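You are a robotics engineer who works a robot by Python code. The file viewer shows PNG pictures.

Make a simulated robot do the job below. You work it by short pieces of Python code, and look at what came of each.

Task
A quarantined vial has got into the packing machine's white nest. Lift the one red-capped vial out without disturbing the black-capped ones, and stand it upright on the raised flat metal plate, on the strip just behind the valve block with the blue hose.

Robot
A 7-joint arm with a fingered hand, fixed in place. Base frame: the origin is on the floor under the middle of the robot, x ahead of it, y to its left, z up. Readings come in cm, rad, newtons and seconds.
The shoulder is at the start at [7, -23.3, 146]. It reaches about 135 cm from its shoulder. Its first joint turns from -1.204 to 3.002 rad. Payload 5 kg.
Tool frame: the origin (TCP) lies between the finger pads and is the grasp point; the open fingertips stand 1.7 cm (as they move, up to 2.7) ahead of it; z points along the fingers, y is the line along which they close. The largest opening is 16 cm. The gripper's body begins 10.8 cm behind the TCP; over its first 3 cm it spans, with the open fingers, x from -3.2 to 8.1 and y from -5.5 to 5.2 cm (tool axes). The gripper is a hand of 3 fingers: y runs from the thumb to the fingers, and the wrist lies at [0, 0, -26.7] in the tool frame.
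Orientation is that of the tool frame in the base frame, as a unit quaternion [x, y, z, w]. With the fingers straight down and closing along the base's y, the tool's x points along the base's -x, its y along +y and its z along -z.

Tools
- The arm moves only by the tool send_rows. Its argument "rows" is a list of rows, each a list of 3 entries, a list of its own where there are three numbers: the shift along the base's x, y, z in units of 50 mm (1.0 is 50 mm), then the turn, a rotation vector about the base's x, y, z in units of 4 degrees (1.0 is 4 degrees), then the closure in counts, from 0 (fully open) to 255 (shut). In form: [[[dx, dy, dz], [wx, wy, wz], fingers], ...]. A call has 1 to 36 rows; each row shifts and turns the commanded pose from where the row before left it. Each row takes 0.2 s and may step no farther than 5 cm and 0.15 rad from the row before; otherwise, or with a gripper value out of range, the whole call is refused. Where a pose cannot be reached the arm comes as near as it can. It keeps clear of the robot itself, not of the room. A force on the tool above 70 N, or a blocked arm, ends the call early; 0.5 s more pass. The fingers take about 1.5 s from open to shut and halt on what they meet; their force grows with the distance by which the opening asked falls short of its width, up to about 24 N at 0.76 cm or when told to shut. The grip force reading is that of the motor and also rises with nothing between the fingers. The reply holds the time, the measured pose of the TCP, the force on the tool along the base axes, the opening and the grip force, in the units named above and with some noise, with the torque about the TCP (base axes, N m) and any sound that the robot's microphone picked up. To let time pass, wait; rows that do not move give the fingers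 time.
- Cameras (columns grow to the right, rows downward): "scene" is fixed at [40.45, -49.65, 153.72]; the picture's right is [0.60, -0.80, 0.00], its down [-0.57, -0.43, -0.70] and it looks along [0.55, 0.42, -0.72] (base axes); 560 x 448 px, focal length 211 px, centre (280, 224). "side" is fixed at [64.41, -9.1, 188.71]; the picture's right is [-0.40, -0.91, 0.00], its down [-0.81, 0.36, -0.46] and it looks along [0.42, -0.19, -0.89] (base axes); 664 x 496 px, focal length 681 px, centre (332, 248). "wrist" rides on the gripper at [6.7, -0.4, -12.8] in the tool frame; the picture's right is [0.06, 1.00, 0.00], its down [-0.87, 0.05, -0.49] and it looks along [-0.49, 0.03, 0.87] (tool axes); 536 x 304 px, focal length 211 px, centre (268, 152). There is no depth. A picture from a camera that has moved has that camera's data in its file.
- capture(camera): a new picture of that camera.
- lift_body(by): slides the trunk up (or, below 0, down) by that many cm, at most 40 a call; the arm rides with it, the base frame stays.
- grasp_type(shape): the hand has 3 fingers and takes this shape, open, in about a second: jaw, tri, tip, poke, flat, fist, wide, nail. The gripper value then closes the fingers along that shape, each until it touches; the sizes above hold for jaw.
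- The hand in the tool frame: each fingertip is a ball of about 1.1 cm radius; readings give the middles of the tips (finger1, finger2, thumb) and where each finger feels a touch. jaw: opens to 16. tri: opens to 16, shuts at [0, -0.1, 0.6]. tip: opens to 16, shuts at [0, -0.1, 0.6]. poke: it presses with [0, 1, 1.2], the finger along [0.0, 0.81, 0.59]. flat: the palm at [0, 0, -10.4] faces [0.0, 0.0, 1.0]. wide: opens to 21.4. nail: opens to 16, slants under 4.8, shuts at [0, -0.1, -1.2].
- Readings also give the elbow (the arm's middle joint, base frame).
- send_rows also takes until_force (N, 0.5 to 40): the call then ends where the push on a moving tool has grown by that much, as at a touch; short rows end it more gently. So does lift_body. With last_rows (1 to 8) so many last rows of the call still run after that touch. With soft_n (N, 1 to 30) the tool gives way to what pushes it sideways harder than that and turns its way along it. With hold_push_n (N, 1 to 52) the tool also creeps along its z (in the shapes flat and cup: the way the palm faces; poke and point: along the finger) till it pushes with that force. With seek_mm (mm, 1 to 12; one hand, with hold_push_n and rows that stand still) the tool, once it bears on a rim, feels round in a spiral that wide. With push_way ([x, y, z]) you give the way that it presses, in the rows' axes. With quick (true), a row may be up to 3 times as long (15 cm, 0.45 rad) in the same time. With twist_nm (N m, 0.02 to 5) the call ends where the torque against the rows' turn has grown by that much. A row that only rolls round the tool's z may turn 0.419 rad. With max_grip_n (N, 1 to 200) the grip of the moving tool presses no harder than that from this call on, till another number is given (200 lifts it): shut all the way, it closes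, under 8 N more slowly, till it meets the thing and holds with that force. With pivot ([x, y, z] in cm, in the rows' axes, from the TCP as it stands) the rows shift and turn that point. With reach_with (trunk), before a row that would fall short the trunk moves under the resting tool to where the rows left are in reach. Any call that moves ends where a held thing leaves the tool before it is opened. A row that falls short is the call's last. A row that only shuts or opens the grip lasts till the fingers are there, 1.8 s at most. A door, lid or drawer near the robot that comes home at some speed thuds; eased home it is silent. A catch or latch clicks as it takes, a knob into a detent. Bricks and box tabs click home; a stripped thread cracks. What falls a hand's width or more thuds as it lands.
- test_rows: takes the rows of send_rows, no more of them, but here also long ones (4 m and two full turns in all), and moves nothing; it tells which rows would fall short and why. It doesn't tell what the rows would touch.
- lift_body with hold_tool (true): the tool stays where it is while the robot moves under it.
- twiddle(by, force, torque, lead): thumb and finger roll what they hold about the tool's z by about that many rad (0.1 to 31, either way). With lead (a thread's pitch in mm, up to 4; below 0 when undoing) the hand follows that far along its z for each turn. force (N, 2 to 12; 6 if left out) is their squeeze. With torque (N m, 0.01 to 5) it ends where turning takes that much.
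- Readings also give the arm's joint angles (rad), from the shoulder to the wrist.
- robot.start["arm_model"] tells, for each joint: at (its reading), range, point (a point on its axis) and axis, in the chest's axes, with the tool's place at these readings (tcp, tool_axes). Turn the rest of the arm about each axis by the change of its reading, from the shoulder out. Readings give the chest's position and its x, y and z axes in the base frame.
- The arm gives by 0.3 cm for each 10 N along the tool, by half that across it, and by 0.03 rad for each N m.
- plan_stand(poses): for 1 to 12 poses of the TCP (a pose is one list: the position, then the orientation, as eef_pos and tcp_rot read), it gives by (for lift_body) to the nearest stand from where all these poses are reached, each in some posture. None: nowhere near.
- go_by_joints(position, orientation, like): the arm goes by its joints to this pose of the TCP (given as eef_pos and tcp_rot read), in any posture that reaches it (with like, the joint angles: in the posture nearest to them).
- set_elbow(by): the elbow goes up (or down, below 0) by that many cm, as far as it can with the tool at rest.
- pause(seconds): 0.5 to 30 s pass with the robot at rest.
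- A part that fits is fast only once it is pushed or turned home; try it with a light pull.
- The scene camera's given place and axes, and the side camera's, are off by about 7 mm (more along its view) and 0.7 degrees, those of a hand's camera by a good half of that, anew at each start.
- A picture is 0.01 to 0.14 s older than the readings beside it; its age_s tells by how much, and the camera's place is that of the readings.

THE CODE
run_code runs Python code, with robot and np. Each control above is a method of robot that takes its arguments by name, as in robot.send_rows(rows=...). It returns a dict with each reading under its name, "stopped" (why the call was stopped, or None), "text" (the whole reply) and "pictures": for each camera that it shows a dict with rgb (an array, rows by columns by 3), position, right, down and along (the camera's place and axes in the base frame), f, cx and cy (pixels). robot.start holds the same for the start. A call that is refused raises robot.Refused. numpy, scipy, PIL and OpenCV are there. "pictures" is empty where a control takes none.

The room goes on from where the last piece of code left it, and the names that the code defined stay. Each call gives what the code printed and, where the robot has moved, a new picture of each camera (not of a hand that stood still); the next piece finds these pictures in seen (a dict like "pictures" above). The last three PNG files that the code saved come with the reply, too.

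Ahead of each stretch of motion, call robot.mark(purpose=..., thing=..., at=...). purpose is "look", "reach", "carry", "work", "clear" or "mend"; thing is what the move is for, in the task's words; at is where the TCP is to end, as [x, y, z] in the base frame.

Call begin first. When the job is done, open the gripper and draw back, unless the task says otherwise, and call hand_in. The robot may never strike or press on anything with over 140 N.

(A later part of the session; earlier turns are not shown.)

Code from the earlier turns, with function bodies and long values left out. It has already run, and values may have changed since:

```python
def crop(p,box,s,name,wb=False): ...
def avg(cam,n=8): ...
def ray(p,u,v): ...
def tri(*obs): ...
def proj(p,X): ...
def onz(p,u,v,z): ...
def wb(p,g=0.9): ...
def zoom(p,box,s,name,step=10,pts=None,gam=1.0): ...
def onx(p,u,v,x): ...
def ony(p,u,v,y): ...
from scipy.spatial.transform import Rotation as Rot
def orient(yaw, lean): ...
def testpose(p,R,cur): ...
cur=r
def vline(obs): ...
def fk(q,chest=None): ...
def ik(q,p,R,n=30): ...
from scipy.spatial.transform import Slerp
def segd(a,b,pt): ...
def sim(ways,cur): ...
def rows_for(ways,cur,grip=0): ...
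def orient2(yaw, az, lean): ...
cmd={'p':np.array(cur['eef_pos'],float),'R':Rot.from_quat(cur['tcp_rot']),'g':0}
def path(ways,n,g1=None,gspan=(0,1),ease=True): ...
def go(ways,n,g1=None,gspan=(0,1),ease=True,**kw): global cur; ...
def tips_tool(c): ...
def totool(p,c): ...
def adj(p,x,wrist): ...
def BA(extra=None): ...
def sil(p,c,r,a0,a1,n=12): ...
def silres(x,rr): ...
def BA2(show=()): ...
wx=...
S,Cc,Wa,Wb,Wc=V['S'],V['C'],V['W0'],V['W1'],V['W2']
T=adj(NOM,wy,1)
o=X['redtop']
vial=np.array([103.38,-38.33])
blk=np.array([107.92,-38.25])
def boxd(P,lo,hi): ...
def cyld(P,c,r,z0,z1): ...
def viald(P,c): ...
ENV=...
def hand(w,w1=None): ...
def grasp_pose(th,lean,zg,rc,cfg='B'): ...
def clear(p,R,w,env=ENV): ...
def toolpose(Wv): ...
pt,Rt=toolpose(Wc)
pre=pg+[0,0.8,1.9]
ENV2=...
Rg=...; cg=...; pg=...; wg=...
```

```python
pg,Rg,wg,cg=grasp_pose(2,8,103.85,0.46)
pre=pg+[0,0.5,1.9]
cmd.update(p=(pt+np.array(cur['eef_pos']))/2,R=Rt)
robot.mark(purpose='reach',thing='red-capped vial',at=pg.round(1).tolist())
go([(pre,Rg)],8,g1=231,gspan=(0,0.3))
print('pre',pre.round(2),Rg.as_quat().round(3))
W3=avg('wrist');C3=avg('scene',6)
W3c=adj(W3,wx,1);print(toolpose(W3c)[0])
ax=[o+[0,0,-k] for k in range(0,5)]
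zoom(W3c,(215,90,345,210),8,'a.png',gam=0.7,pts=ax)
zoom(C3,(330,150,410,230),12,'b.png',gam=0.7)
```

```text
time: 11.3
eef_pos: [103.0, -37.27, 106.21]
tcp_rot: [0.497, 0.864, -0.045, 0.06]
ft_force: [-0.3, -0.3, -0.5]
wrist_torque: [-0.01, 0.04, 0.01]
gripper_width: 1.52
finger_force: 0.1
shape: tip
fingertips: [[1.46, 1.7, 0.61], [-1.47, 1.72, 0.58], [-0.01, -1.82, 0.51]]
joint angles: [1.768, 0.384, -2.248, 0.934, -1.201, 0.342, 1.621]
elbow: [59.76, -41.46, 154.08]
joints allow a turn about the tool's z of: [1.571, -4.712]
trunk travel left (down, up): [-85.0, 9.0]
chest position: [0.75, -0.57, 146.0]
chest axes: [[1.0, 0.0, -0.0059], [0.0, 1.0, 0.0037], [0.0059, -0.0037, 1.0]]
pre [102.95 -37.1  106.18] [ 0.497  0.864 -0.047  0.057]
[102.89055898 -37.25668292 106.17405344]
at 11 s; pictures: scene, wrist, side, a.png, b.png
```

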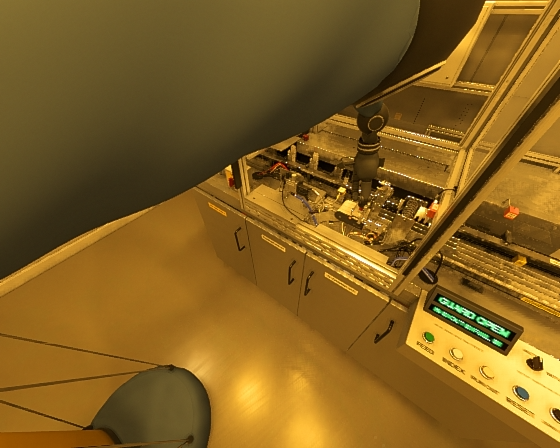

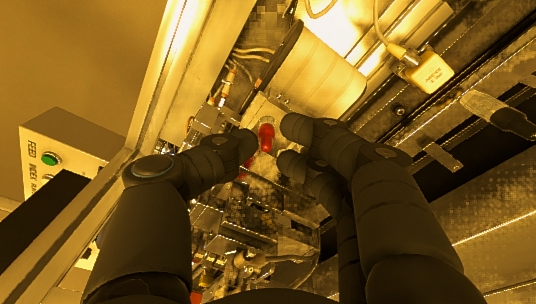

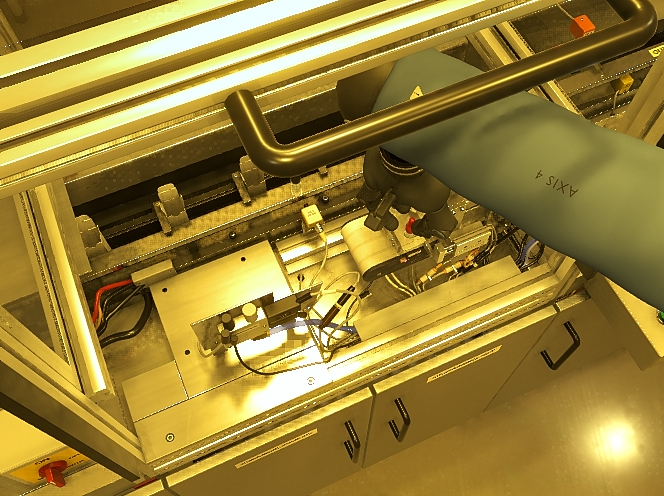

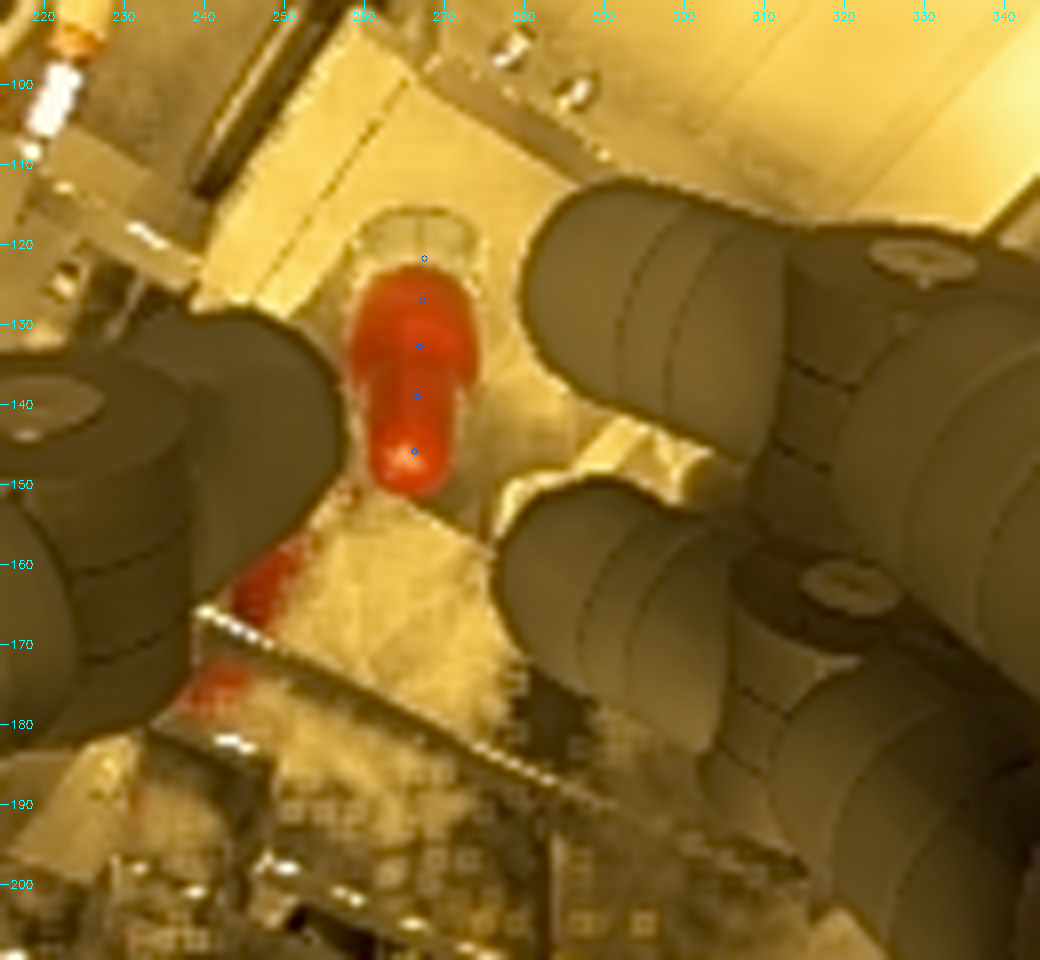

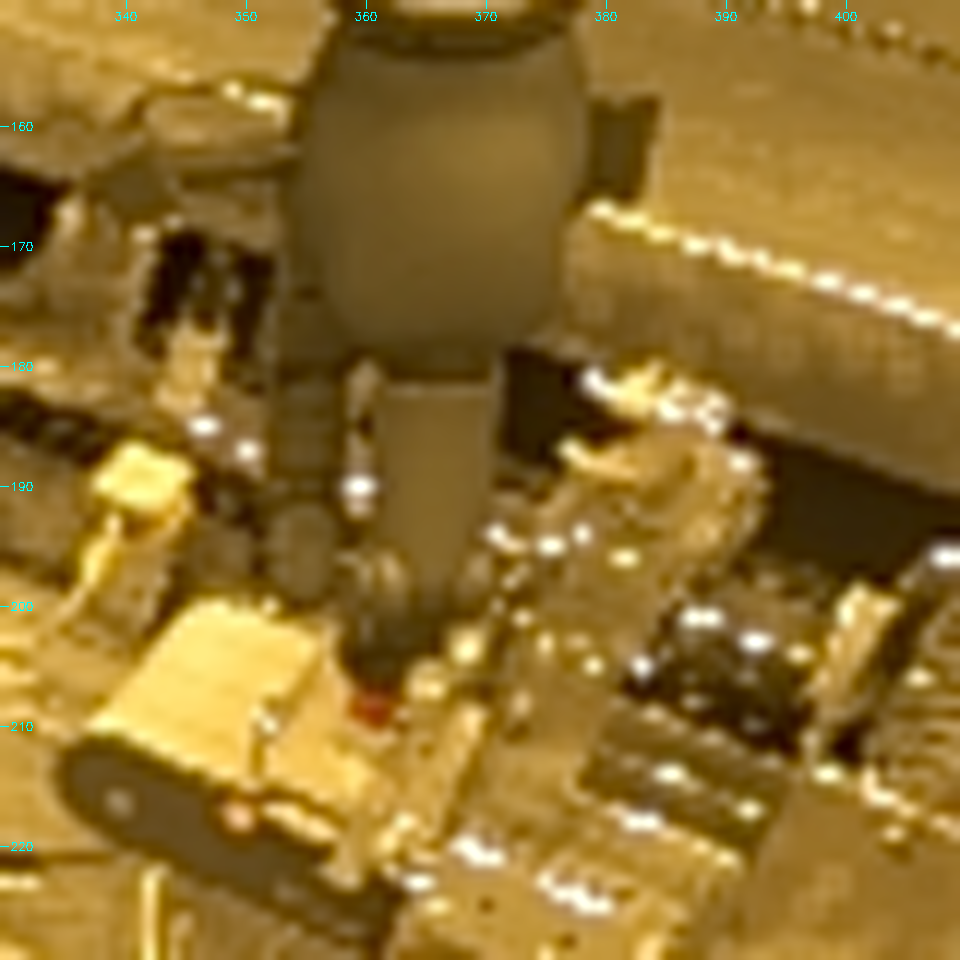

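```python
cmd.update(p=np.array([102.94,-37.25,106.18]),R=Rg)
go([(pg,Rg)],6,until_force=3)
print('target',pg.round(2))
W4=avg('wrist');S4=avg('side',6)
W4c=adj(W4,wx,1);print(toolpose(W4c)[0])
zoom(W4c,(215,95,345,215),8,'a.png',gam=0.7,pts=ax)
zoom(dict(S,rgb=S4['rgb']),(360,170,470,270),9,'b.png',gam=0.7)
print('dome should be at',proj(T,Rg.inv().apply(o-pg)),'pred from reading',proj(W4c,o))
```

```text
time: 12.8
eef_pos: [103.02, -37.64, 104.25]
tcp_rot: [0.498, 0.864, -0.045, 0.06]
ft_force: [0.2, 0.0, -0.3]
wrist_torque: [0.0, -0.01, -0.03]
gripper_width: 1.52
finger_force: 0.2
shape: tip
fingertips: [[1.46, 1.7, 0.61], [-1.47, 1.72, 0.58], [-0.01, -1.82, 0.51]]
joint angles: [1.744, 0.384, -2.246, 0.92, -1.185, 0.333, 1.618]
elbow: [59.69, -41.57, 152.92]
joints allow a turn about the tool's z of: [1.571, -4.712]
trunk travel left (down, up): [-85.0, 9.0]
chest position: [0.77, -0.57, 146.0]
chest axes: [[1.0, 0.0, -0.006], [0.0, 1.0, 0.0037], [0.006, -0.0037, 1.0]]
target [102.95 -37.6  104.28]
[103.00044341 -37.6787626  104.19907983]
dome should be at [267.36011488 157.41697107] pred from reading [267.38973298 157.08934261]
at 13 s; pictures: scene, wrist, side, a.png, b.png
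```

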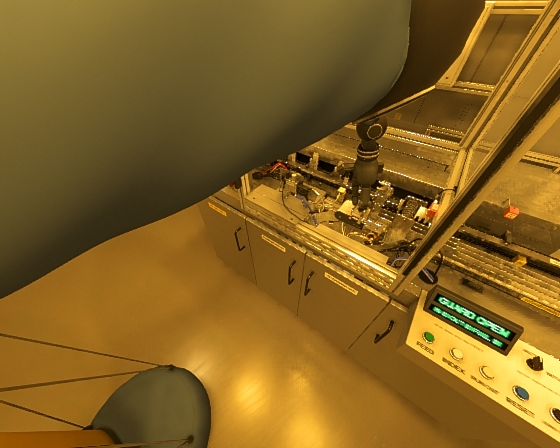

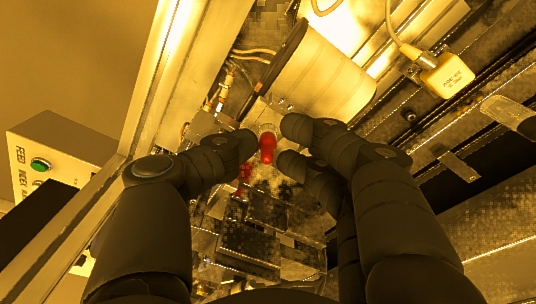

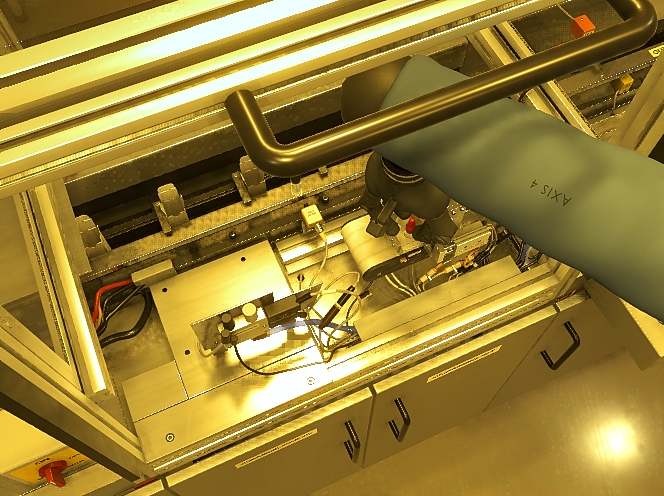

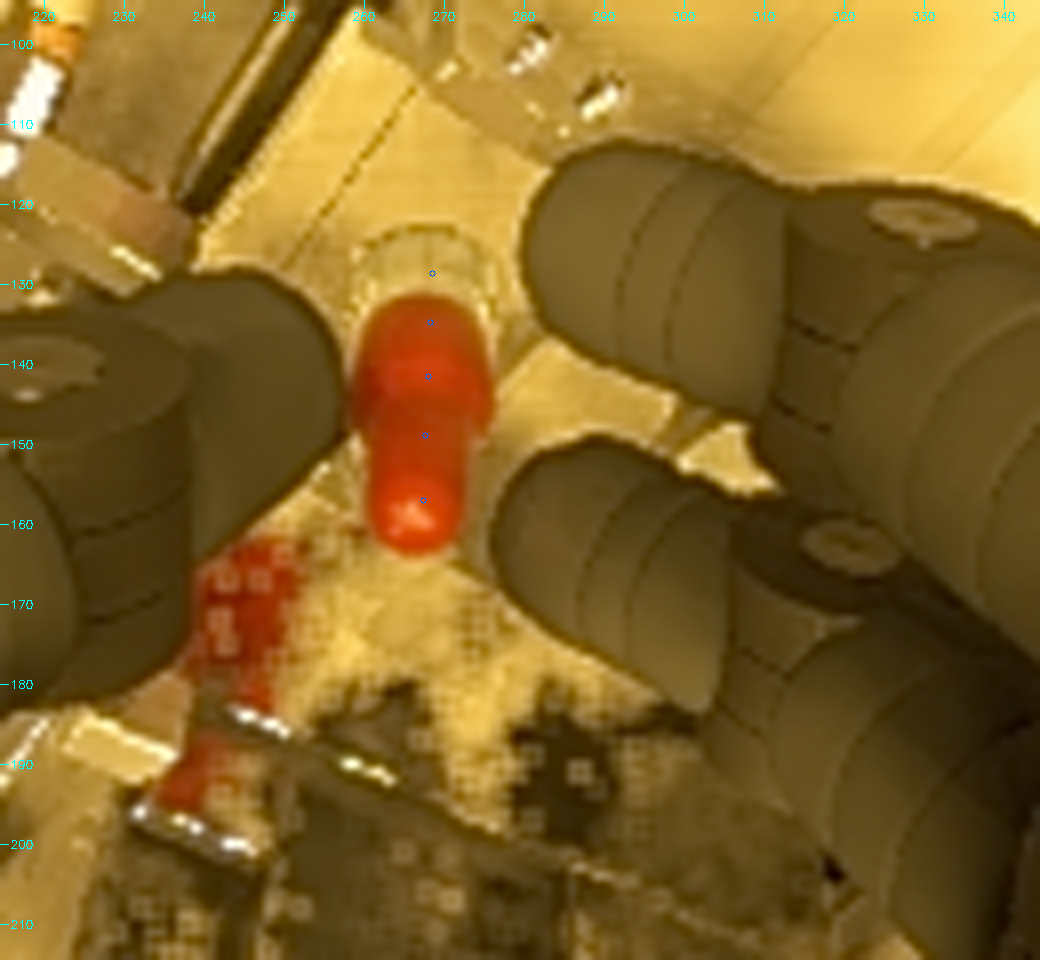

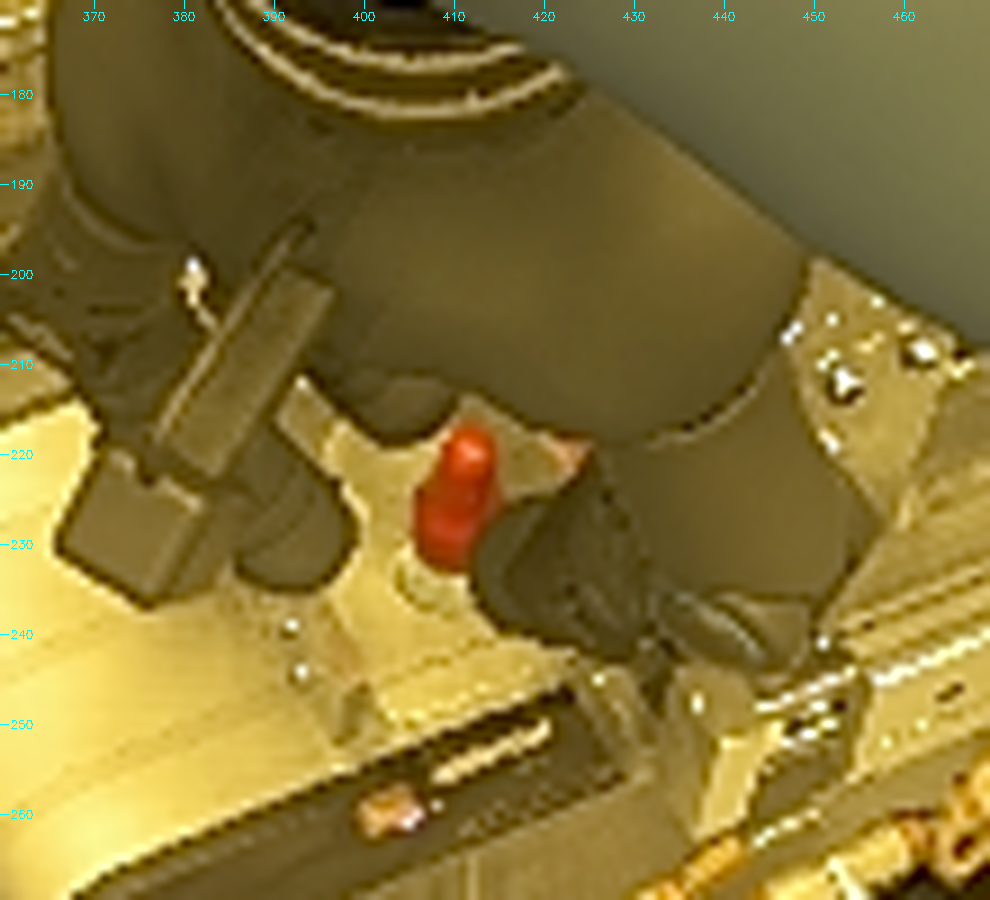

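```python
p4,R4=toolpose(W4c)
print([proj(S,p4+R4.apply(t)).round(1) for t in cur['fingertips']],[ (p4+R4.apply(t)).round(2) for t in cur['fingertips']])
cur=robot.send_rows(rows=[[[0,0,0],[0,0,0],255],[[0,0,0],[0,0,0],255],[[0,0,0],[0,0,0],255]],max_grip_n=6);cmd['g']=255
print(cur['text'])
W5=avg('wrist');S5=avg('side',6)
W5c=adj(W5,wx,1)
zoom(W5c,(215,95,345,215),8,'a.png',gam=0.7,pts=ax)
zoom(dict(S,rgb=S5['rgb']),(360,170,470,270),9,'b.png',gam=0.7)
```

```text
[array([393.4, 227.6]), array([404.6, 211.5]), array([420.1, 231.7])] [array([103.78, -35.66, 103.35]), array([105.26, -38.15, 103.81]), array([101.46, -38.67, 103.73])]
time: 14.1
eef_pos: [103.03, -37.65, 104.26]
tcp_rot: [0.497, 0.864, -0.045, 0.06]
ft_force: [0.1, -0.7, -0.2]
mean force: [0.06, 0.16, 0.52]
wrist_torque: [0.01, -0.01, -0.01]
gripper_width: 0.33
finger_force: 6.2
shape: tip
fingertips: [[1.61, 0.75, 0.47], [-1.39, 1.12, 0.69], [-0.03, -1.29, 0.3]]
touch: [-, [-1.01, 0.5, 0.74], [-0.41, -0.46, 0.68]]
joint angles: [1.744, 0.384, -2.246, 0.92, -1.185, 0.333, 1.618]
elbow: [59.69, -41.57, 152.92]
joints allow a turn about the tool's z of: [1.571, -4.712]
trunk travel left (down, up): [-85.0, 9.0]
chest position: [0.77, -0.57, 146.0]
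chest axes: [[1.0, 0.0, -0.0061], [0.0, 1.0, 0.0037], [0.0061, -0.0037, 1.0]]
at 14 s; pictures: scene, wrist, side, a.png, b.png
```

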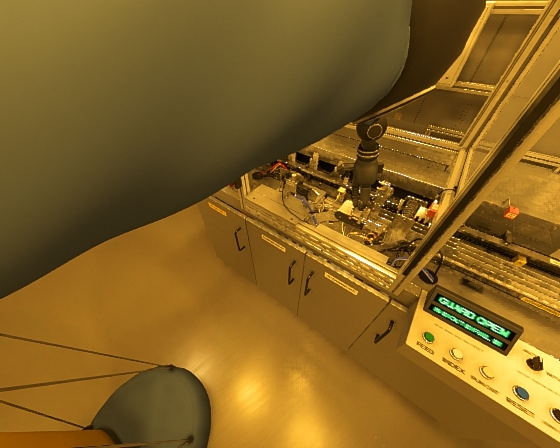

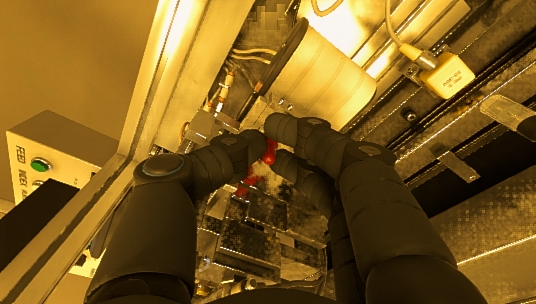

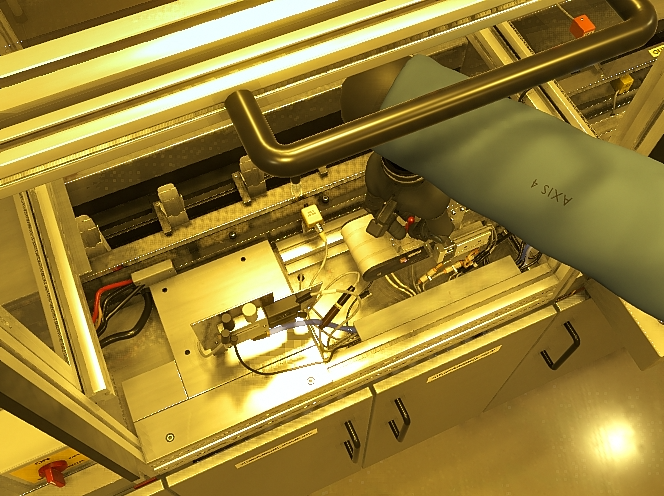

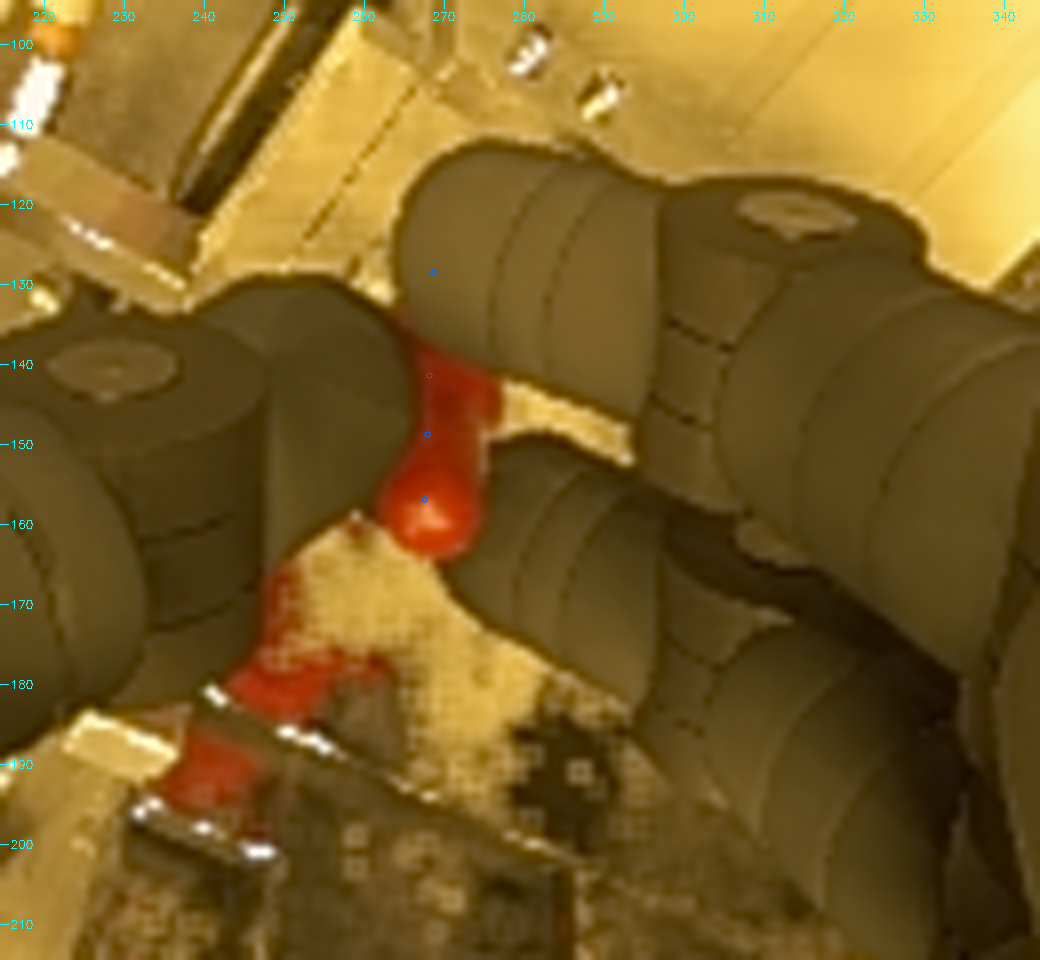

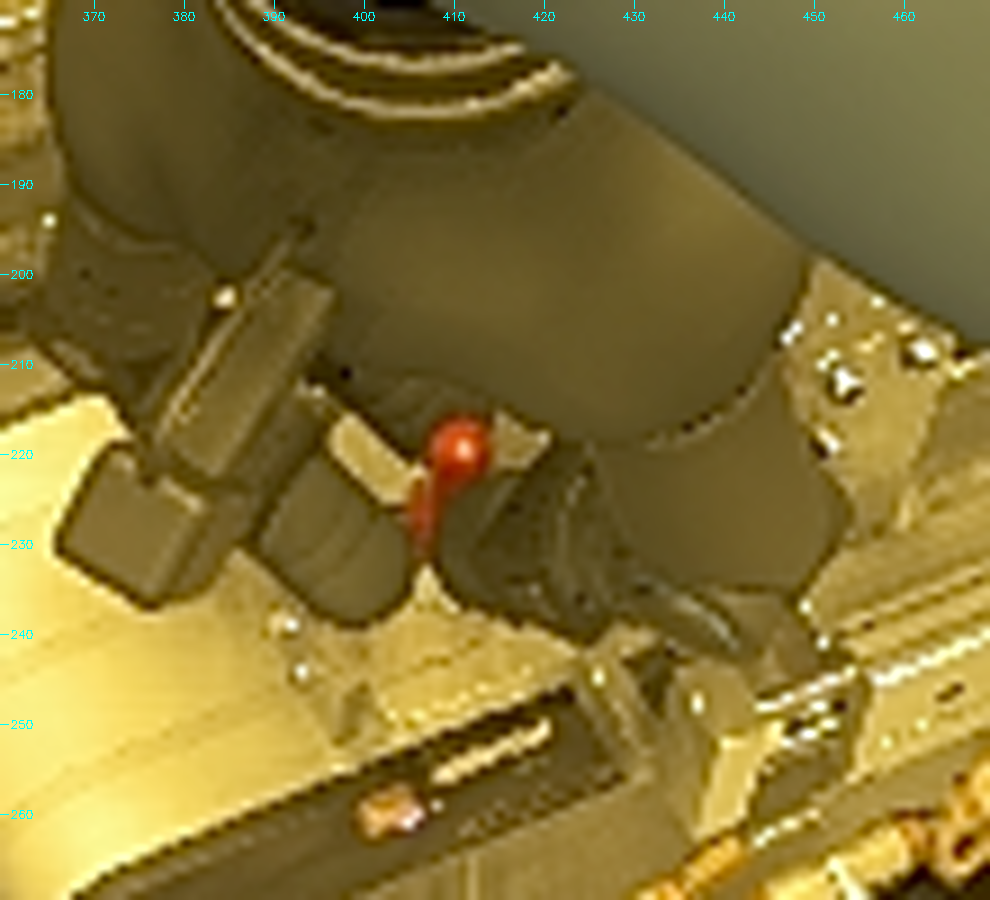

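```python
print([min(clear(pg+[0,0,k],Rg,0.4).items(),key=lambda q:q[1]) for k in range(0,8)])
robot.mark(purpose='carry',thing='red-capped vial',at=[107.9,-12.3,100.3])
go([(pg+[0,0.1,6.0],Rg)],12,until_force=4)
c6=cur
W6=avg('wrist');S6=avg('side',6);C6=avg('scene',6)
W6c=adj(W6,wx,1)
zoom(W6c,(215,80,345,200),8,'a.png',gam=0.7)
zoom(dict(S,rgb=S6['rgb']),(360,160,470,260),9,'b.png',gam=0.7)
zoom(dict(Cc,rgb=C6['rgb']),(330,150,410,230),12,'c.png',gam=0.7)
```

```text
[('gate', 0.38), ('gate', 0.38), ('gate', 0.44), ('gate', 0.53), ('gate', 0.64), ('post', 0.82), ('post', 0.82), ('post', 0.89)]
time: 17.4
eef_pos: [102.89, -37.49, 110.27]
tcp_rot: [0.498, 0.864, -0.045, 0.06]
ft_force: [0.2, 0.3, -1.0]
wrist_torque: [0.02, 0.02, 0.0]
gripper_width: 0.2
finger_force: 6.5
shape: tip
fingertips: [[1.5, 0.6, 0.41], [-1.39, 1.12, 0.69], [-0.01, -1.13, 0.47]]
touch: [-, [-1.04, 0.41, 0.67], [-0.43, -0.27, 0.5]]
joint angles: [1.806, 0.393, -2.225, 0.937, -1.253, 0.347, 1.595]
elbow: [59.09, -41.98, 156.33]
joints allow a turn about the tool's z of: [1.571, -4.712]
trunk travel left (down, up): [-85.0, 9.0]
chest position: [0.75, -0.57, 146.0]
chest axes: [[1.0, 0.0, -0.0059], [0.0, 1.0, 0.0037], [0.0059, -0.0037, 1.0]]
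at 17 s; pictures: scene, wrist, side, a.png, b.png, c.png
```

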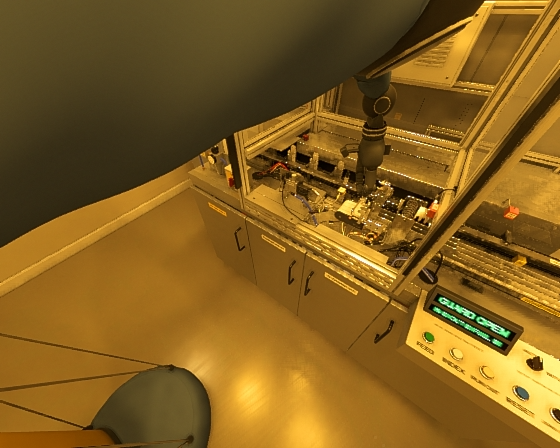

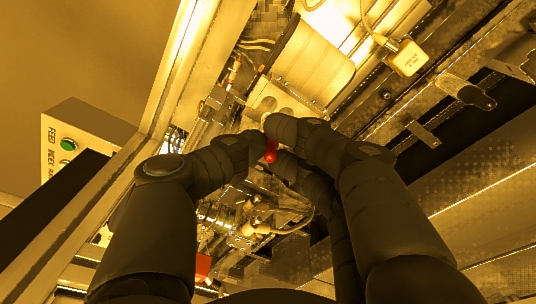

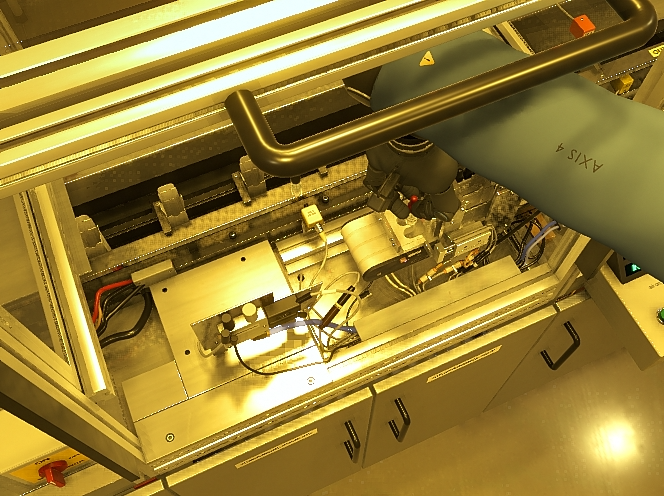

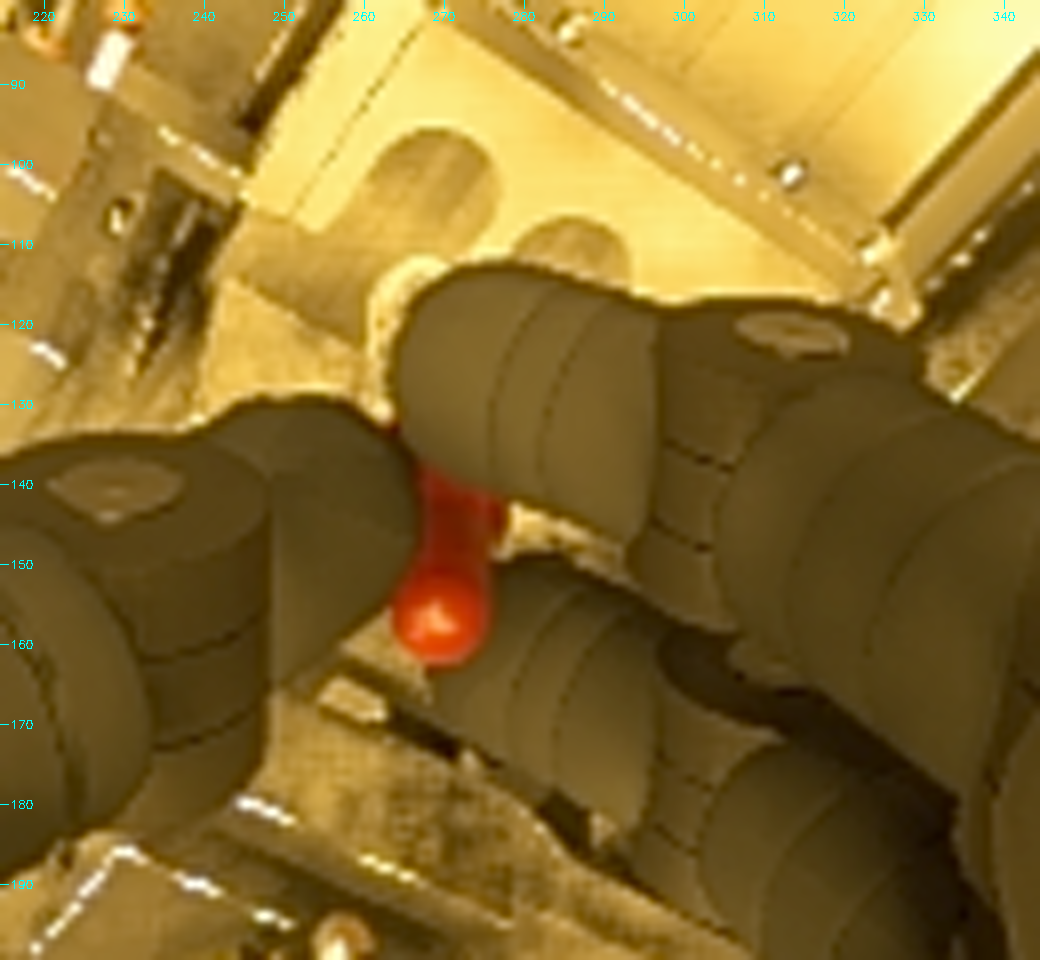

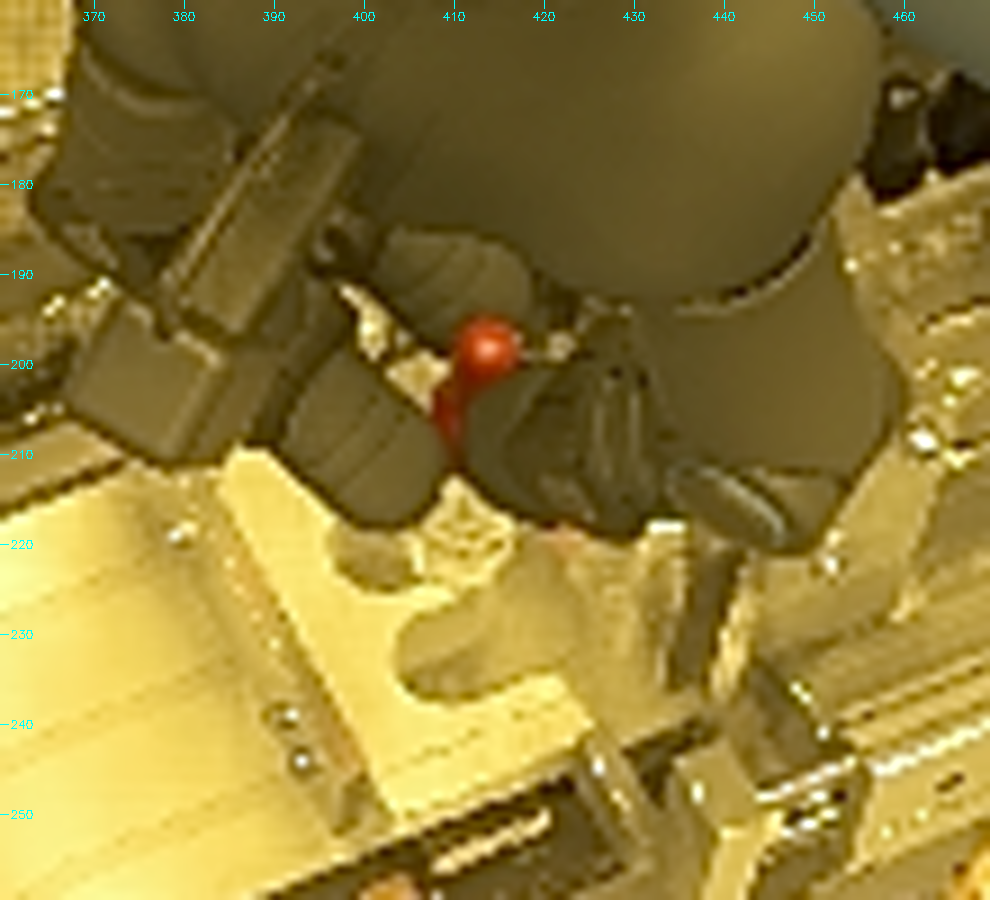

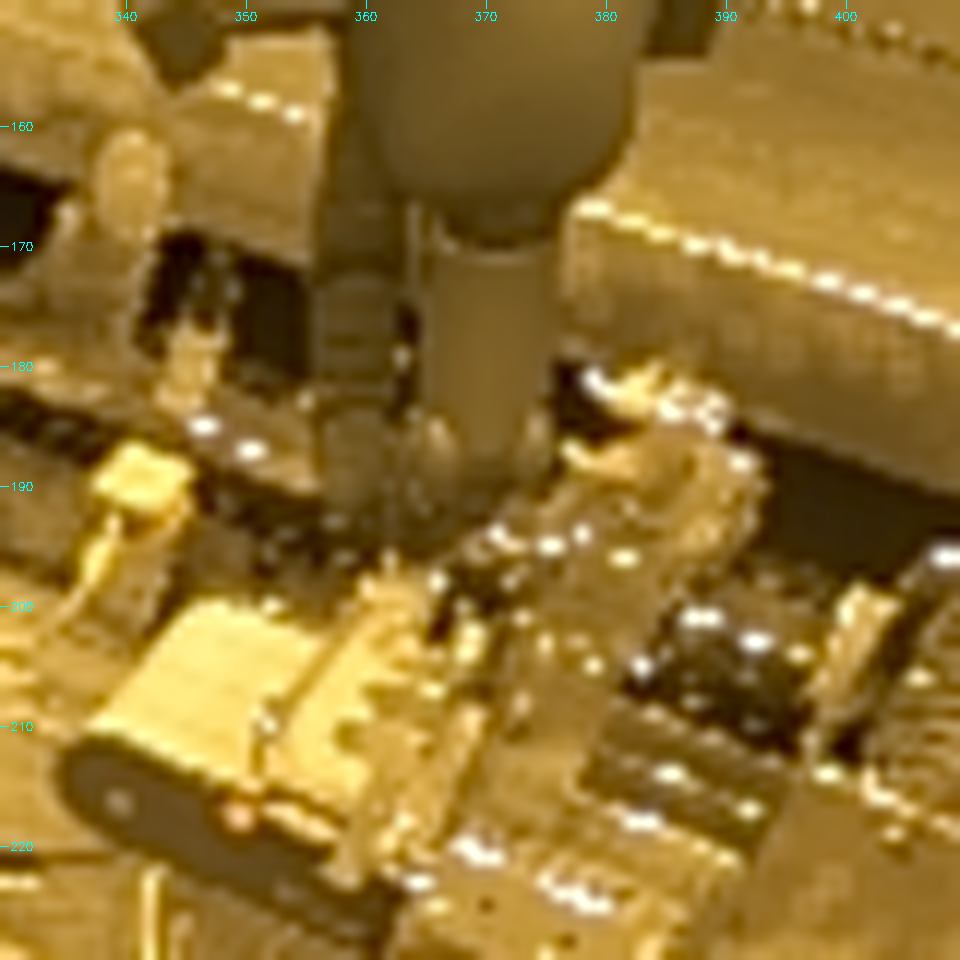

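```python
p6,R6=toolpose(W6c);print(p6)
top,e=tri((W6c,269.2,156.8),(S,413.7,198));bot,e2=tri((W6c,269,118),(S,411,220.3));print(top,e,bot,e2)
print('tool top',R6.inv().apply(top-p6).round(2),'bot',R6.inv().apply(bot-p6).round(2))
p5,R5=toolpose(W5c);t5,e=tri((W5c,268.3,158.7),(S,410.7,219.3));print(t5,e,R5.inv().apply(t5-p5).round(2))
t4,e=tri((W4c,266.4,158),(S,411.7,219));print(t4,e,R4.inv().apply(t4-p4).round(2))
ax6=[top+[0,0,-k] for k in range(0,8)]
zoom(W6c,(245,100,295,170),14,'a.png',gam=1.0,pts=ax6,step=5)
zoom(dict(S,rgb=S6['rgb']),(390,185,435,240),18,'b.png',gam=1.2,pts=ax6,step=5)
```

```text
[102.97953362 -37.3652659  110.34281731]
[103.4  -37.87 110.52] [0.03, 0.03] [103.52 -38.27 103.97] [0.0, 0.0]
tool top [-0.67  0.11 -0.08] bot [-0.1   0.12  6.46]
[103.18 -37.92 105.07] [0.01, 0.01] [-0.43  0.03 -0.79]
[103.24 -38.16 104.77] [0.05, 0.05] [-0.61 -0.04 -0.48]
at 17 s; pictures: a.png, b.png
```

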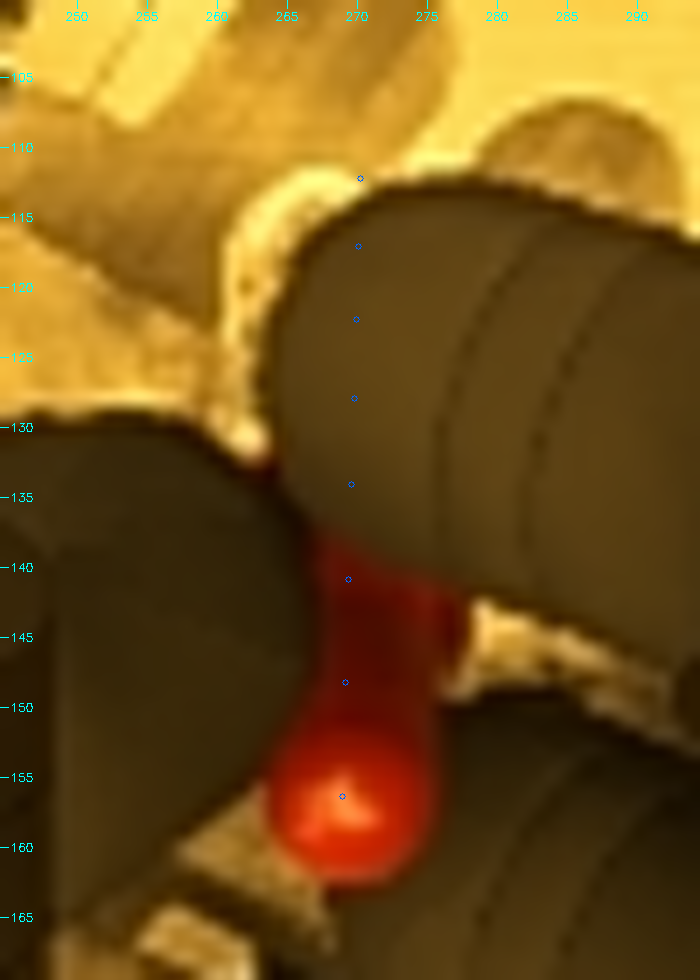

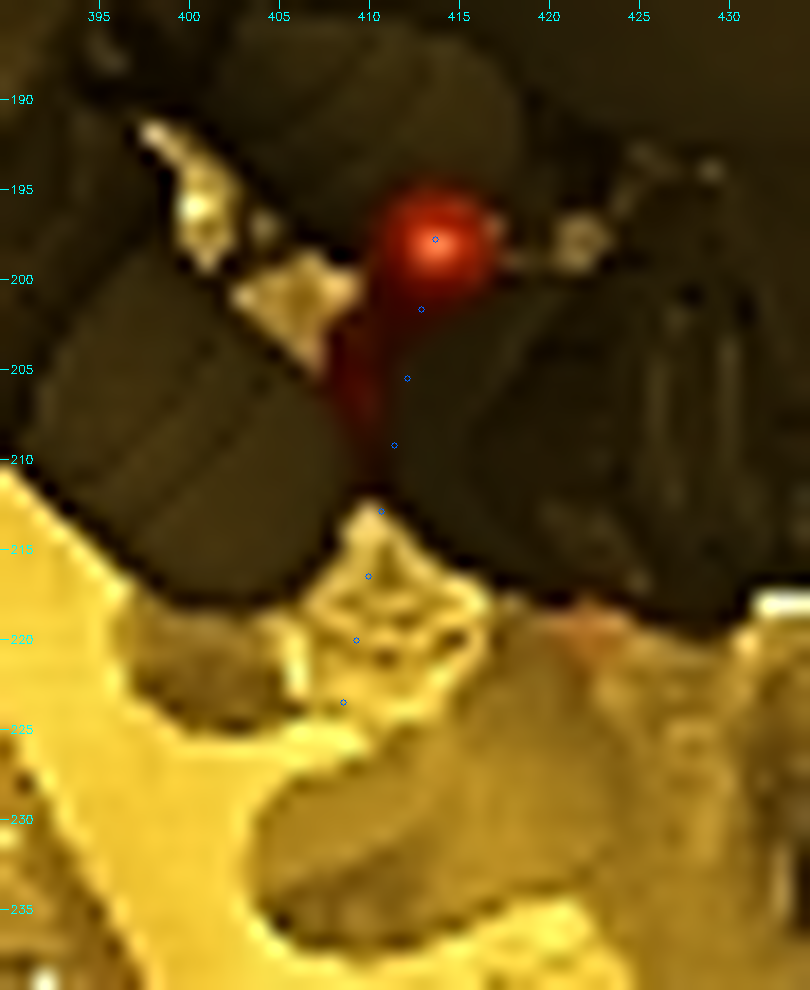

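```python
Rp=Rot.from_euler('z',14,degrees=True)*Rot.from_euler('x',2,degrees=True)*Rg
cg2=np.array([-0.73,0.07,0.6])
pp=np.array([108.2,-12.3,94.3+5.75])-Rp.apply(cg2);print(pp)
Rm=Slerp([0,1],Rot.concatenate([Rg,Rp]))
ways=[([104.0,-33.0,110.6],Rm(0.25)),([107.0,-20,109.5],Rm(0.85)),(pp+[0,-0.6,6.0],Rp),(pp+[0,0,2.0],Rp)]
rows,end=path(ways,22)
p=cmd['p'].copy();R=cmd['R'];worst={}
for r_ in rows:
    p=p+np.array(r_[0])*5;R=Rot.from_rotvec(np.radians(np.array(r_[1])*4))*R
    for k,v in {**clear(p,R,0.3,ENV2),**clear(p,R,0.3)}.items(): worst[k]=min(worst.get(k,99),v)
print(worst,clear(pp,Rp,2.0,ENV2))
print(robot.test_rows(rows=rows+rows_for([(pp-[0,0,1],Rp)],{'eef_pos':end['p'],'tcp_rot':Rp.as_quat()},255))['text'])
assert min(worst.values())>0.6
robot.mark(purpose='carry',thing='red-capped vial',at=pp.round(1).tolist())
go(ways,22)
W7=avg('wrist');S7=avg('side',6);C7=avg('scene',6)
W7c=adj(W7,wx,1)
zoom(W7c,(215,80,345,200),8,'a.png',gam=0.8)
zoom(dict(S,rgb=S7['rgb']),(160,210,320,350),7,'b.png',gam=0.9)
zoom(dict(Cc,rgb=C7['rgb']),(270,130,350,210),12,'c.png',gam=0.7)
```

```text
[107.59965772 -11.77606186 100.56271626]
{'bracket': 1.65, 'valve': 2.49, 'ext': 3.02, 'beam': 7.22, 'gate': 1.95, 'post': 1.4, 'fit': 1.8, 'block': 5.98, 'nest': 7.61, 'black': 4.81} {'bracket': 1.35, 'valve': 1.63, 'ext': 1.64, 'beam': 7.22}
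every row is in reach
fingertips at the last pose, as now bent (base frame): [[107.2, -10.3, 99.0], [109.6, -12.1, 99.1], [106.9, -12.6, 99.2]]
time: 22.1
eef_pos: [107.76, -11.71, 102.6]
tcp_rot: [0.391, 0.919, -0.025, 0.053]
ft_force: [0.1, 0.8, -0.9]
wrist_torque: [0.03, 0.01, -0.02]
gripper_width: 0.2
finger_force: 6.3
shape: tip
fingertips: [[1.5, 0.6, 0.41], [-1.39, 1.12, 0.69], [-0.01, -1.13, 0.47]]
touch: [-, [-1.0, 0.4, 0.75], [-0.42, -0.26, 0.51]]
joint angles: [1.646, 0.003, -2.265, 0.592, -1.194, 0.487, 1.487]
elbow: [62.97, -20.54, 147.94]
joints allow a turn about the tool's z of: [1.92, -4.712]
trunk travel left (down, up): [-85.0, 9.0]
chest position: [0.97, -0.24, 145.95]
chest axes: [[1.0, 0.0, -0.0064], [0.0, 1.0, 0.002], [0.0064, -0.002, 1.0]]
at 22 s; pictures: scene, wrist, side, a.png, b.png, c.png
```

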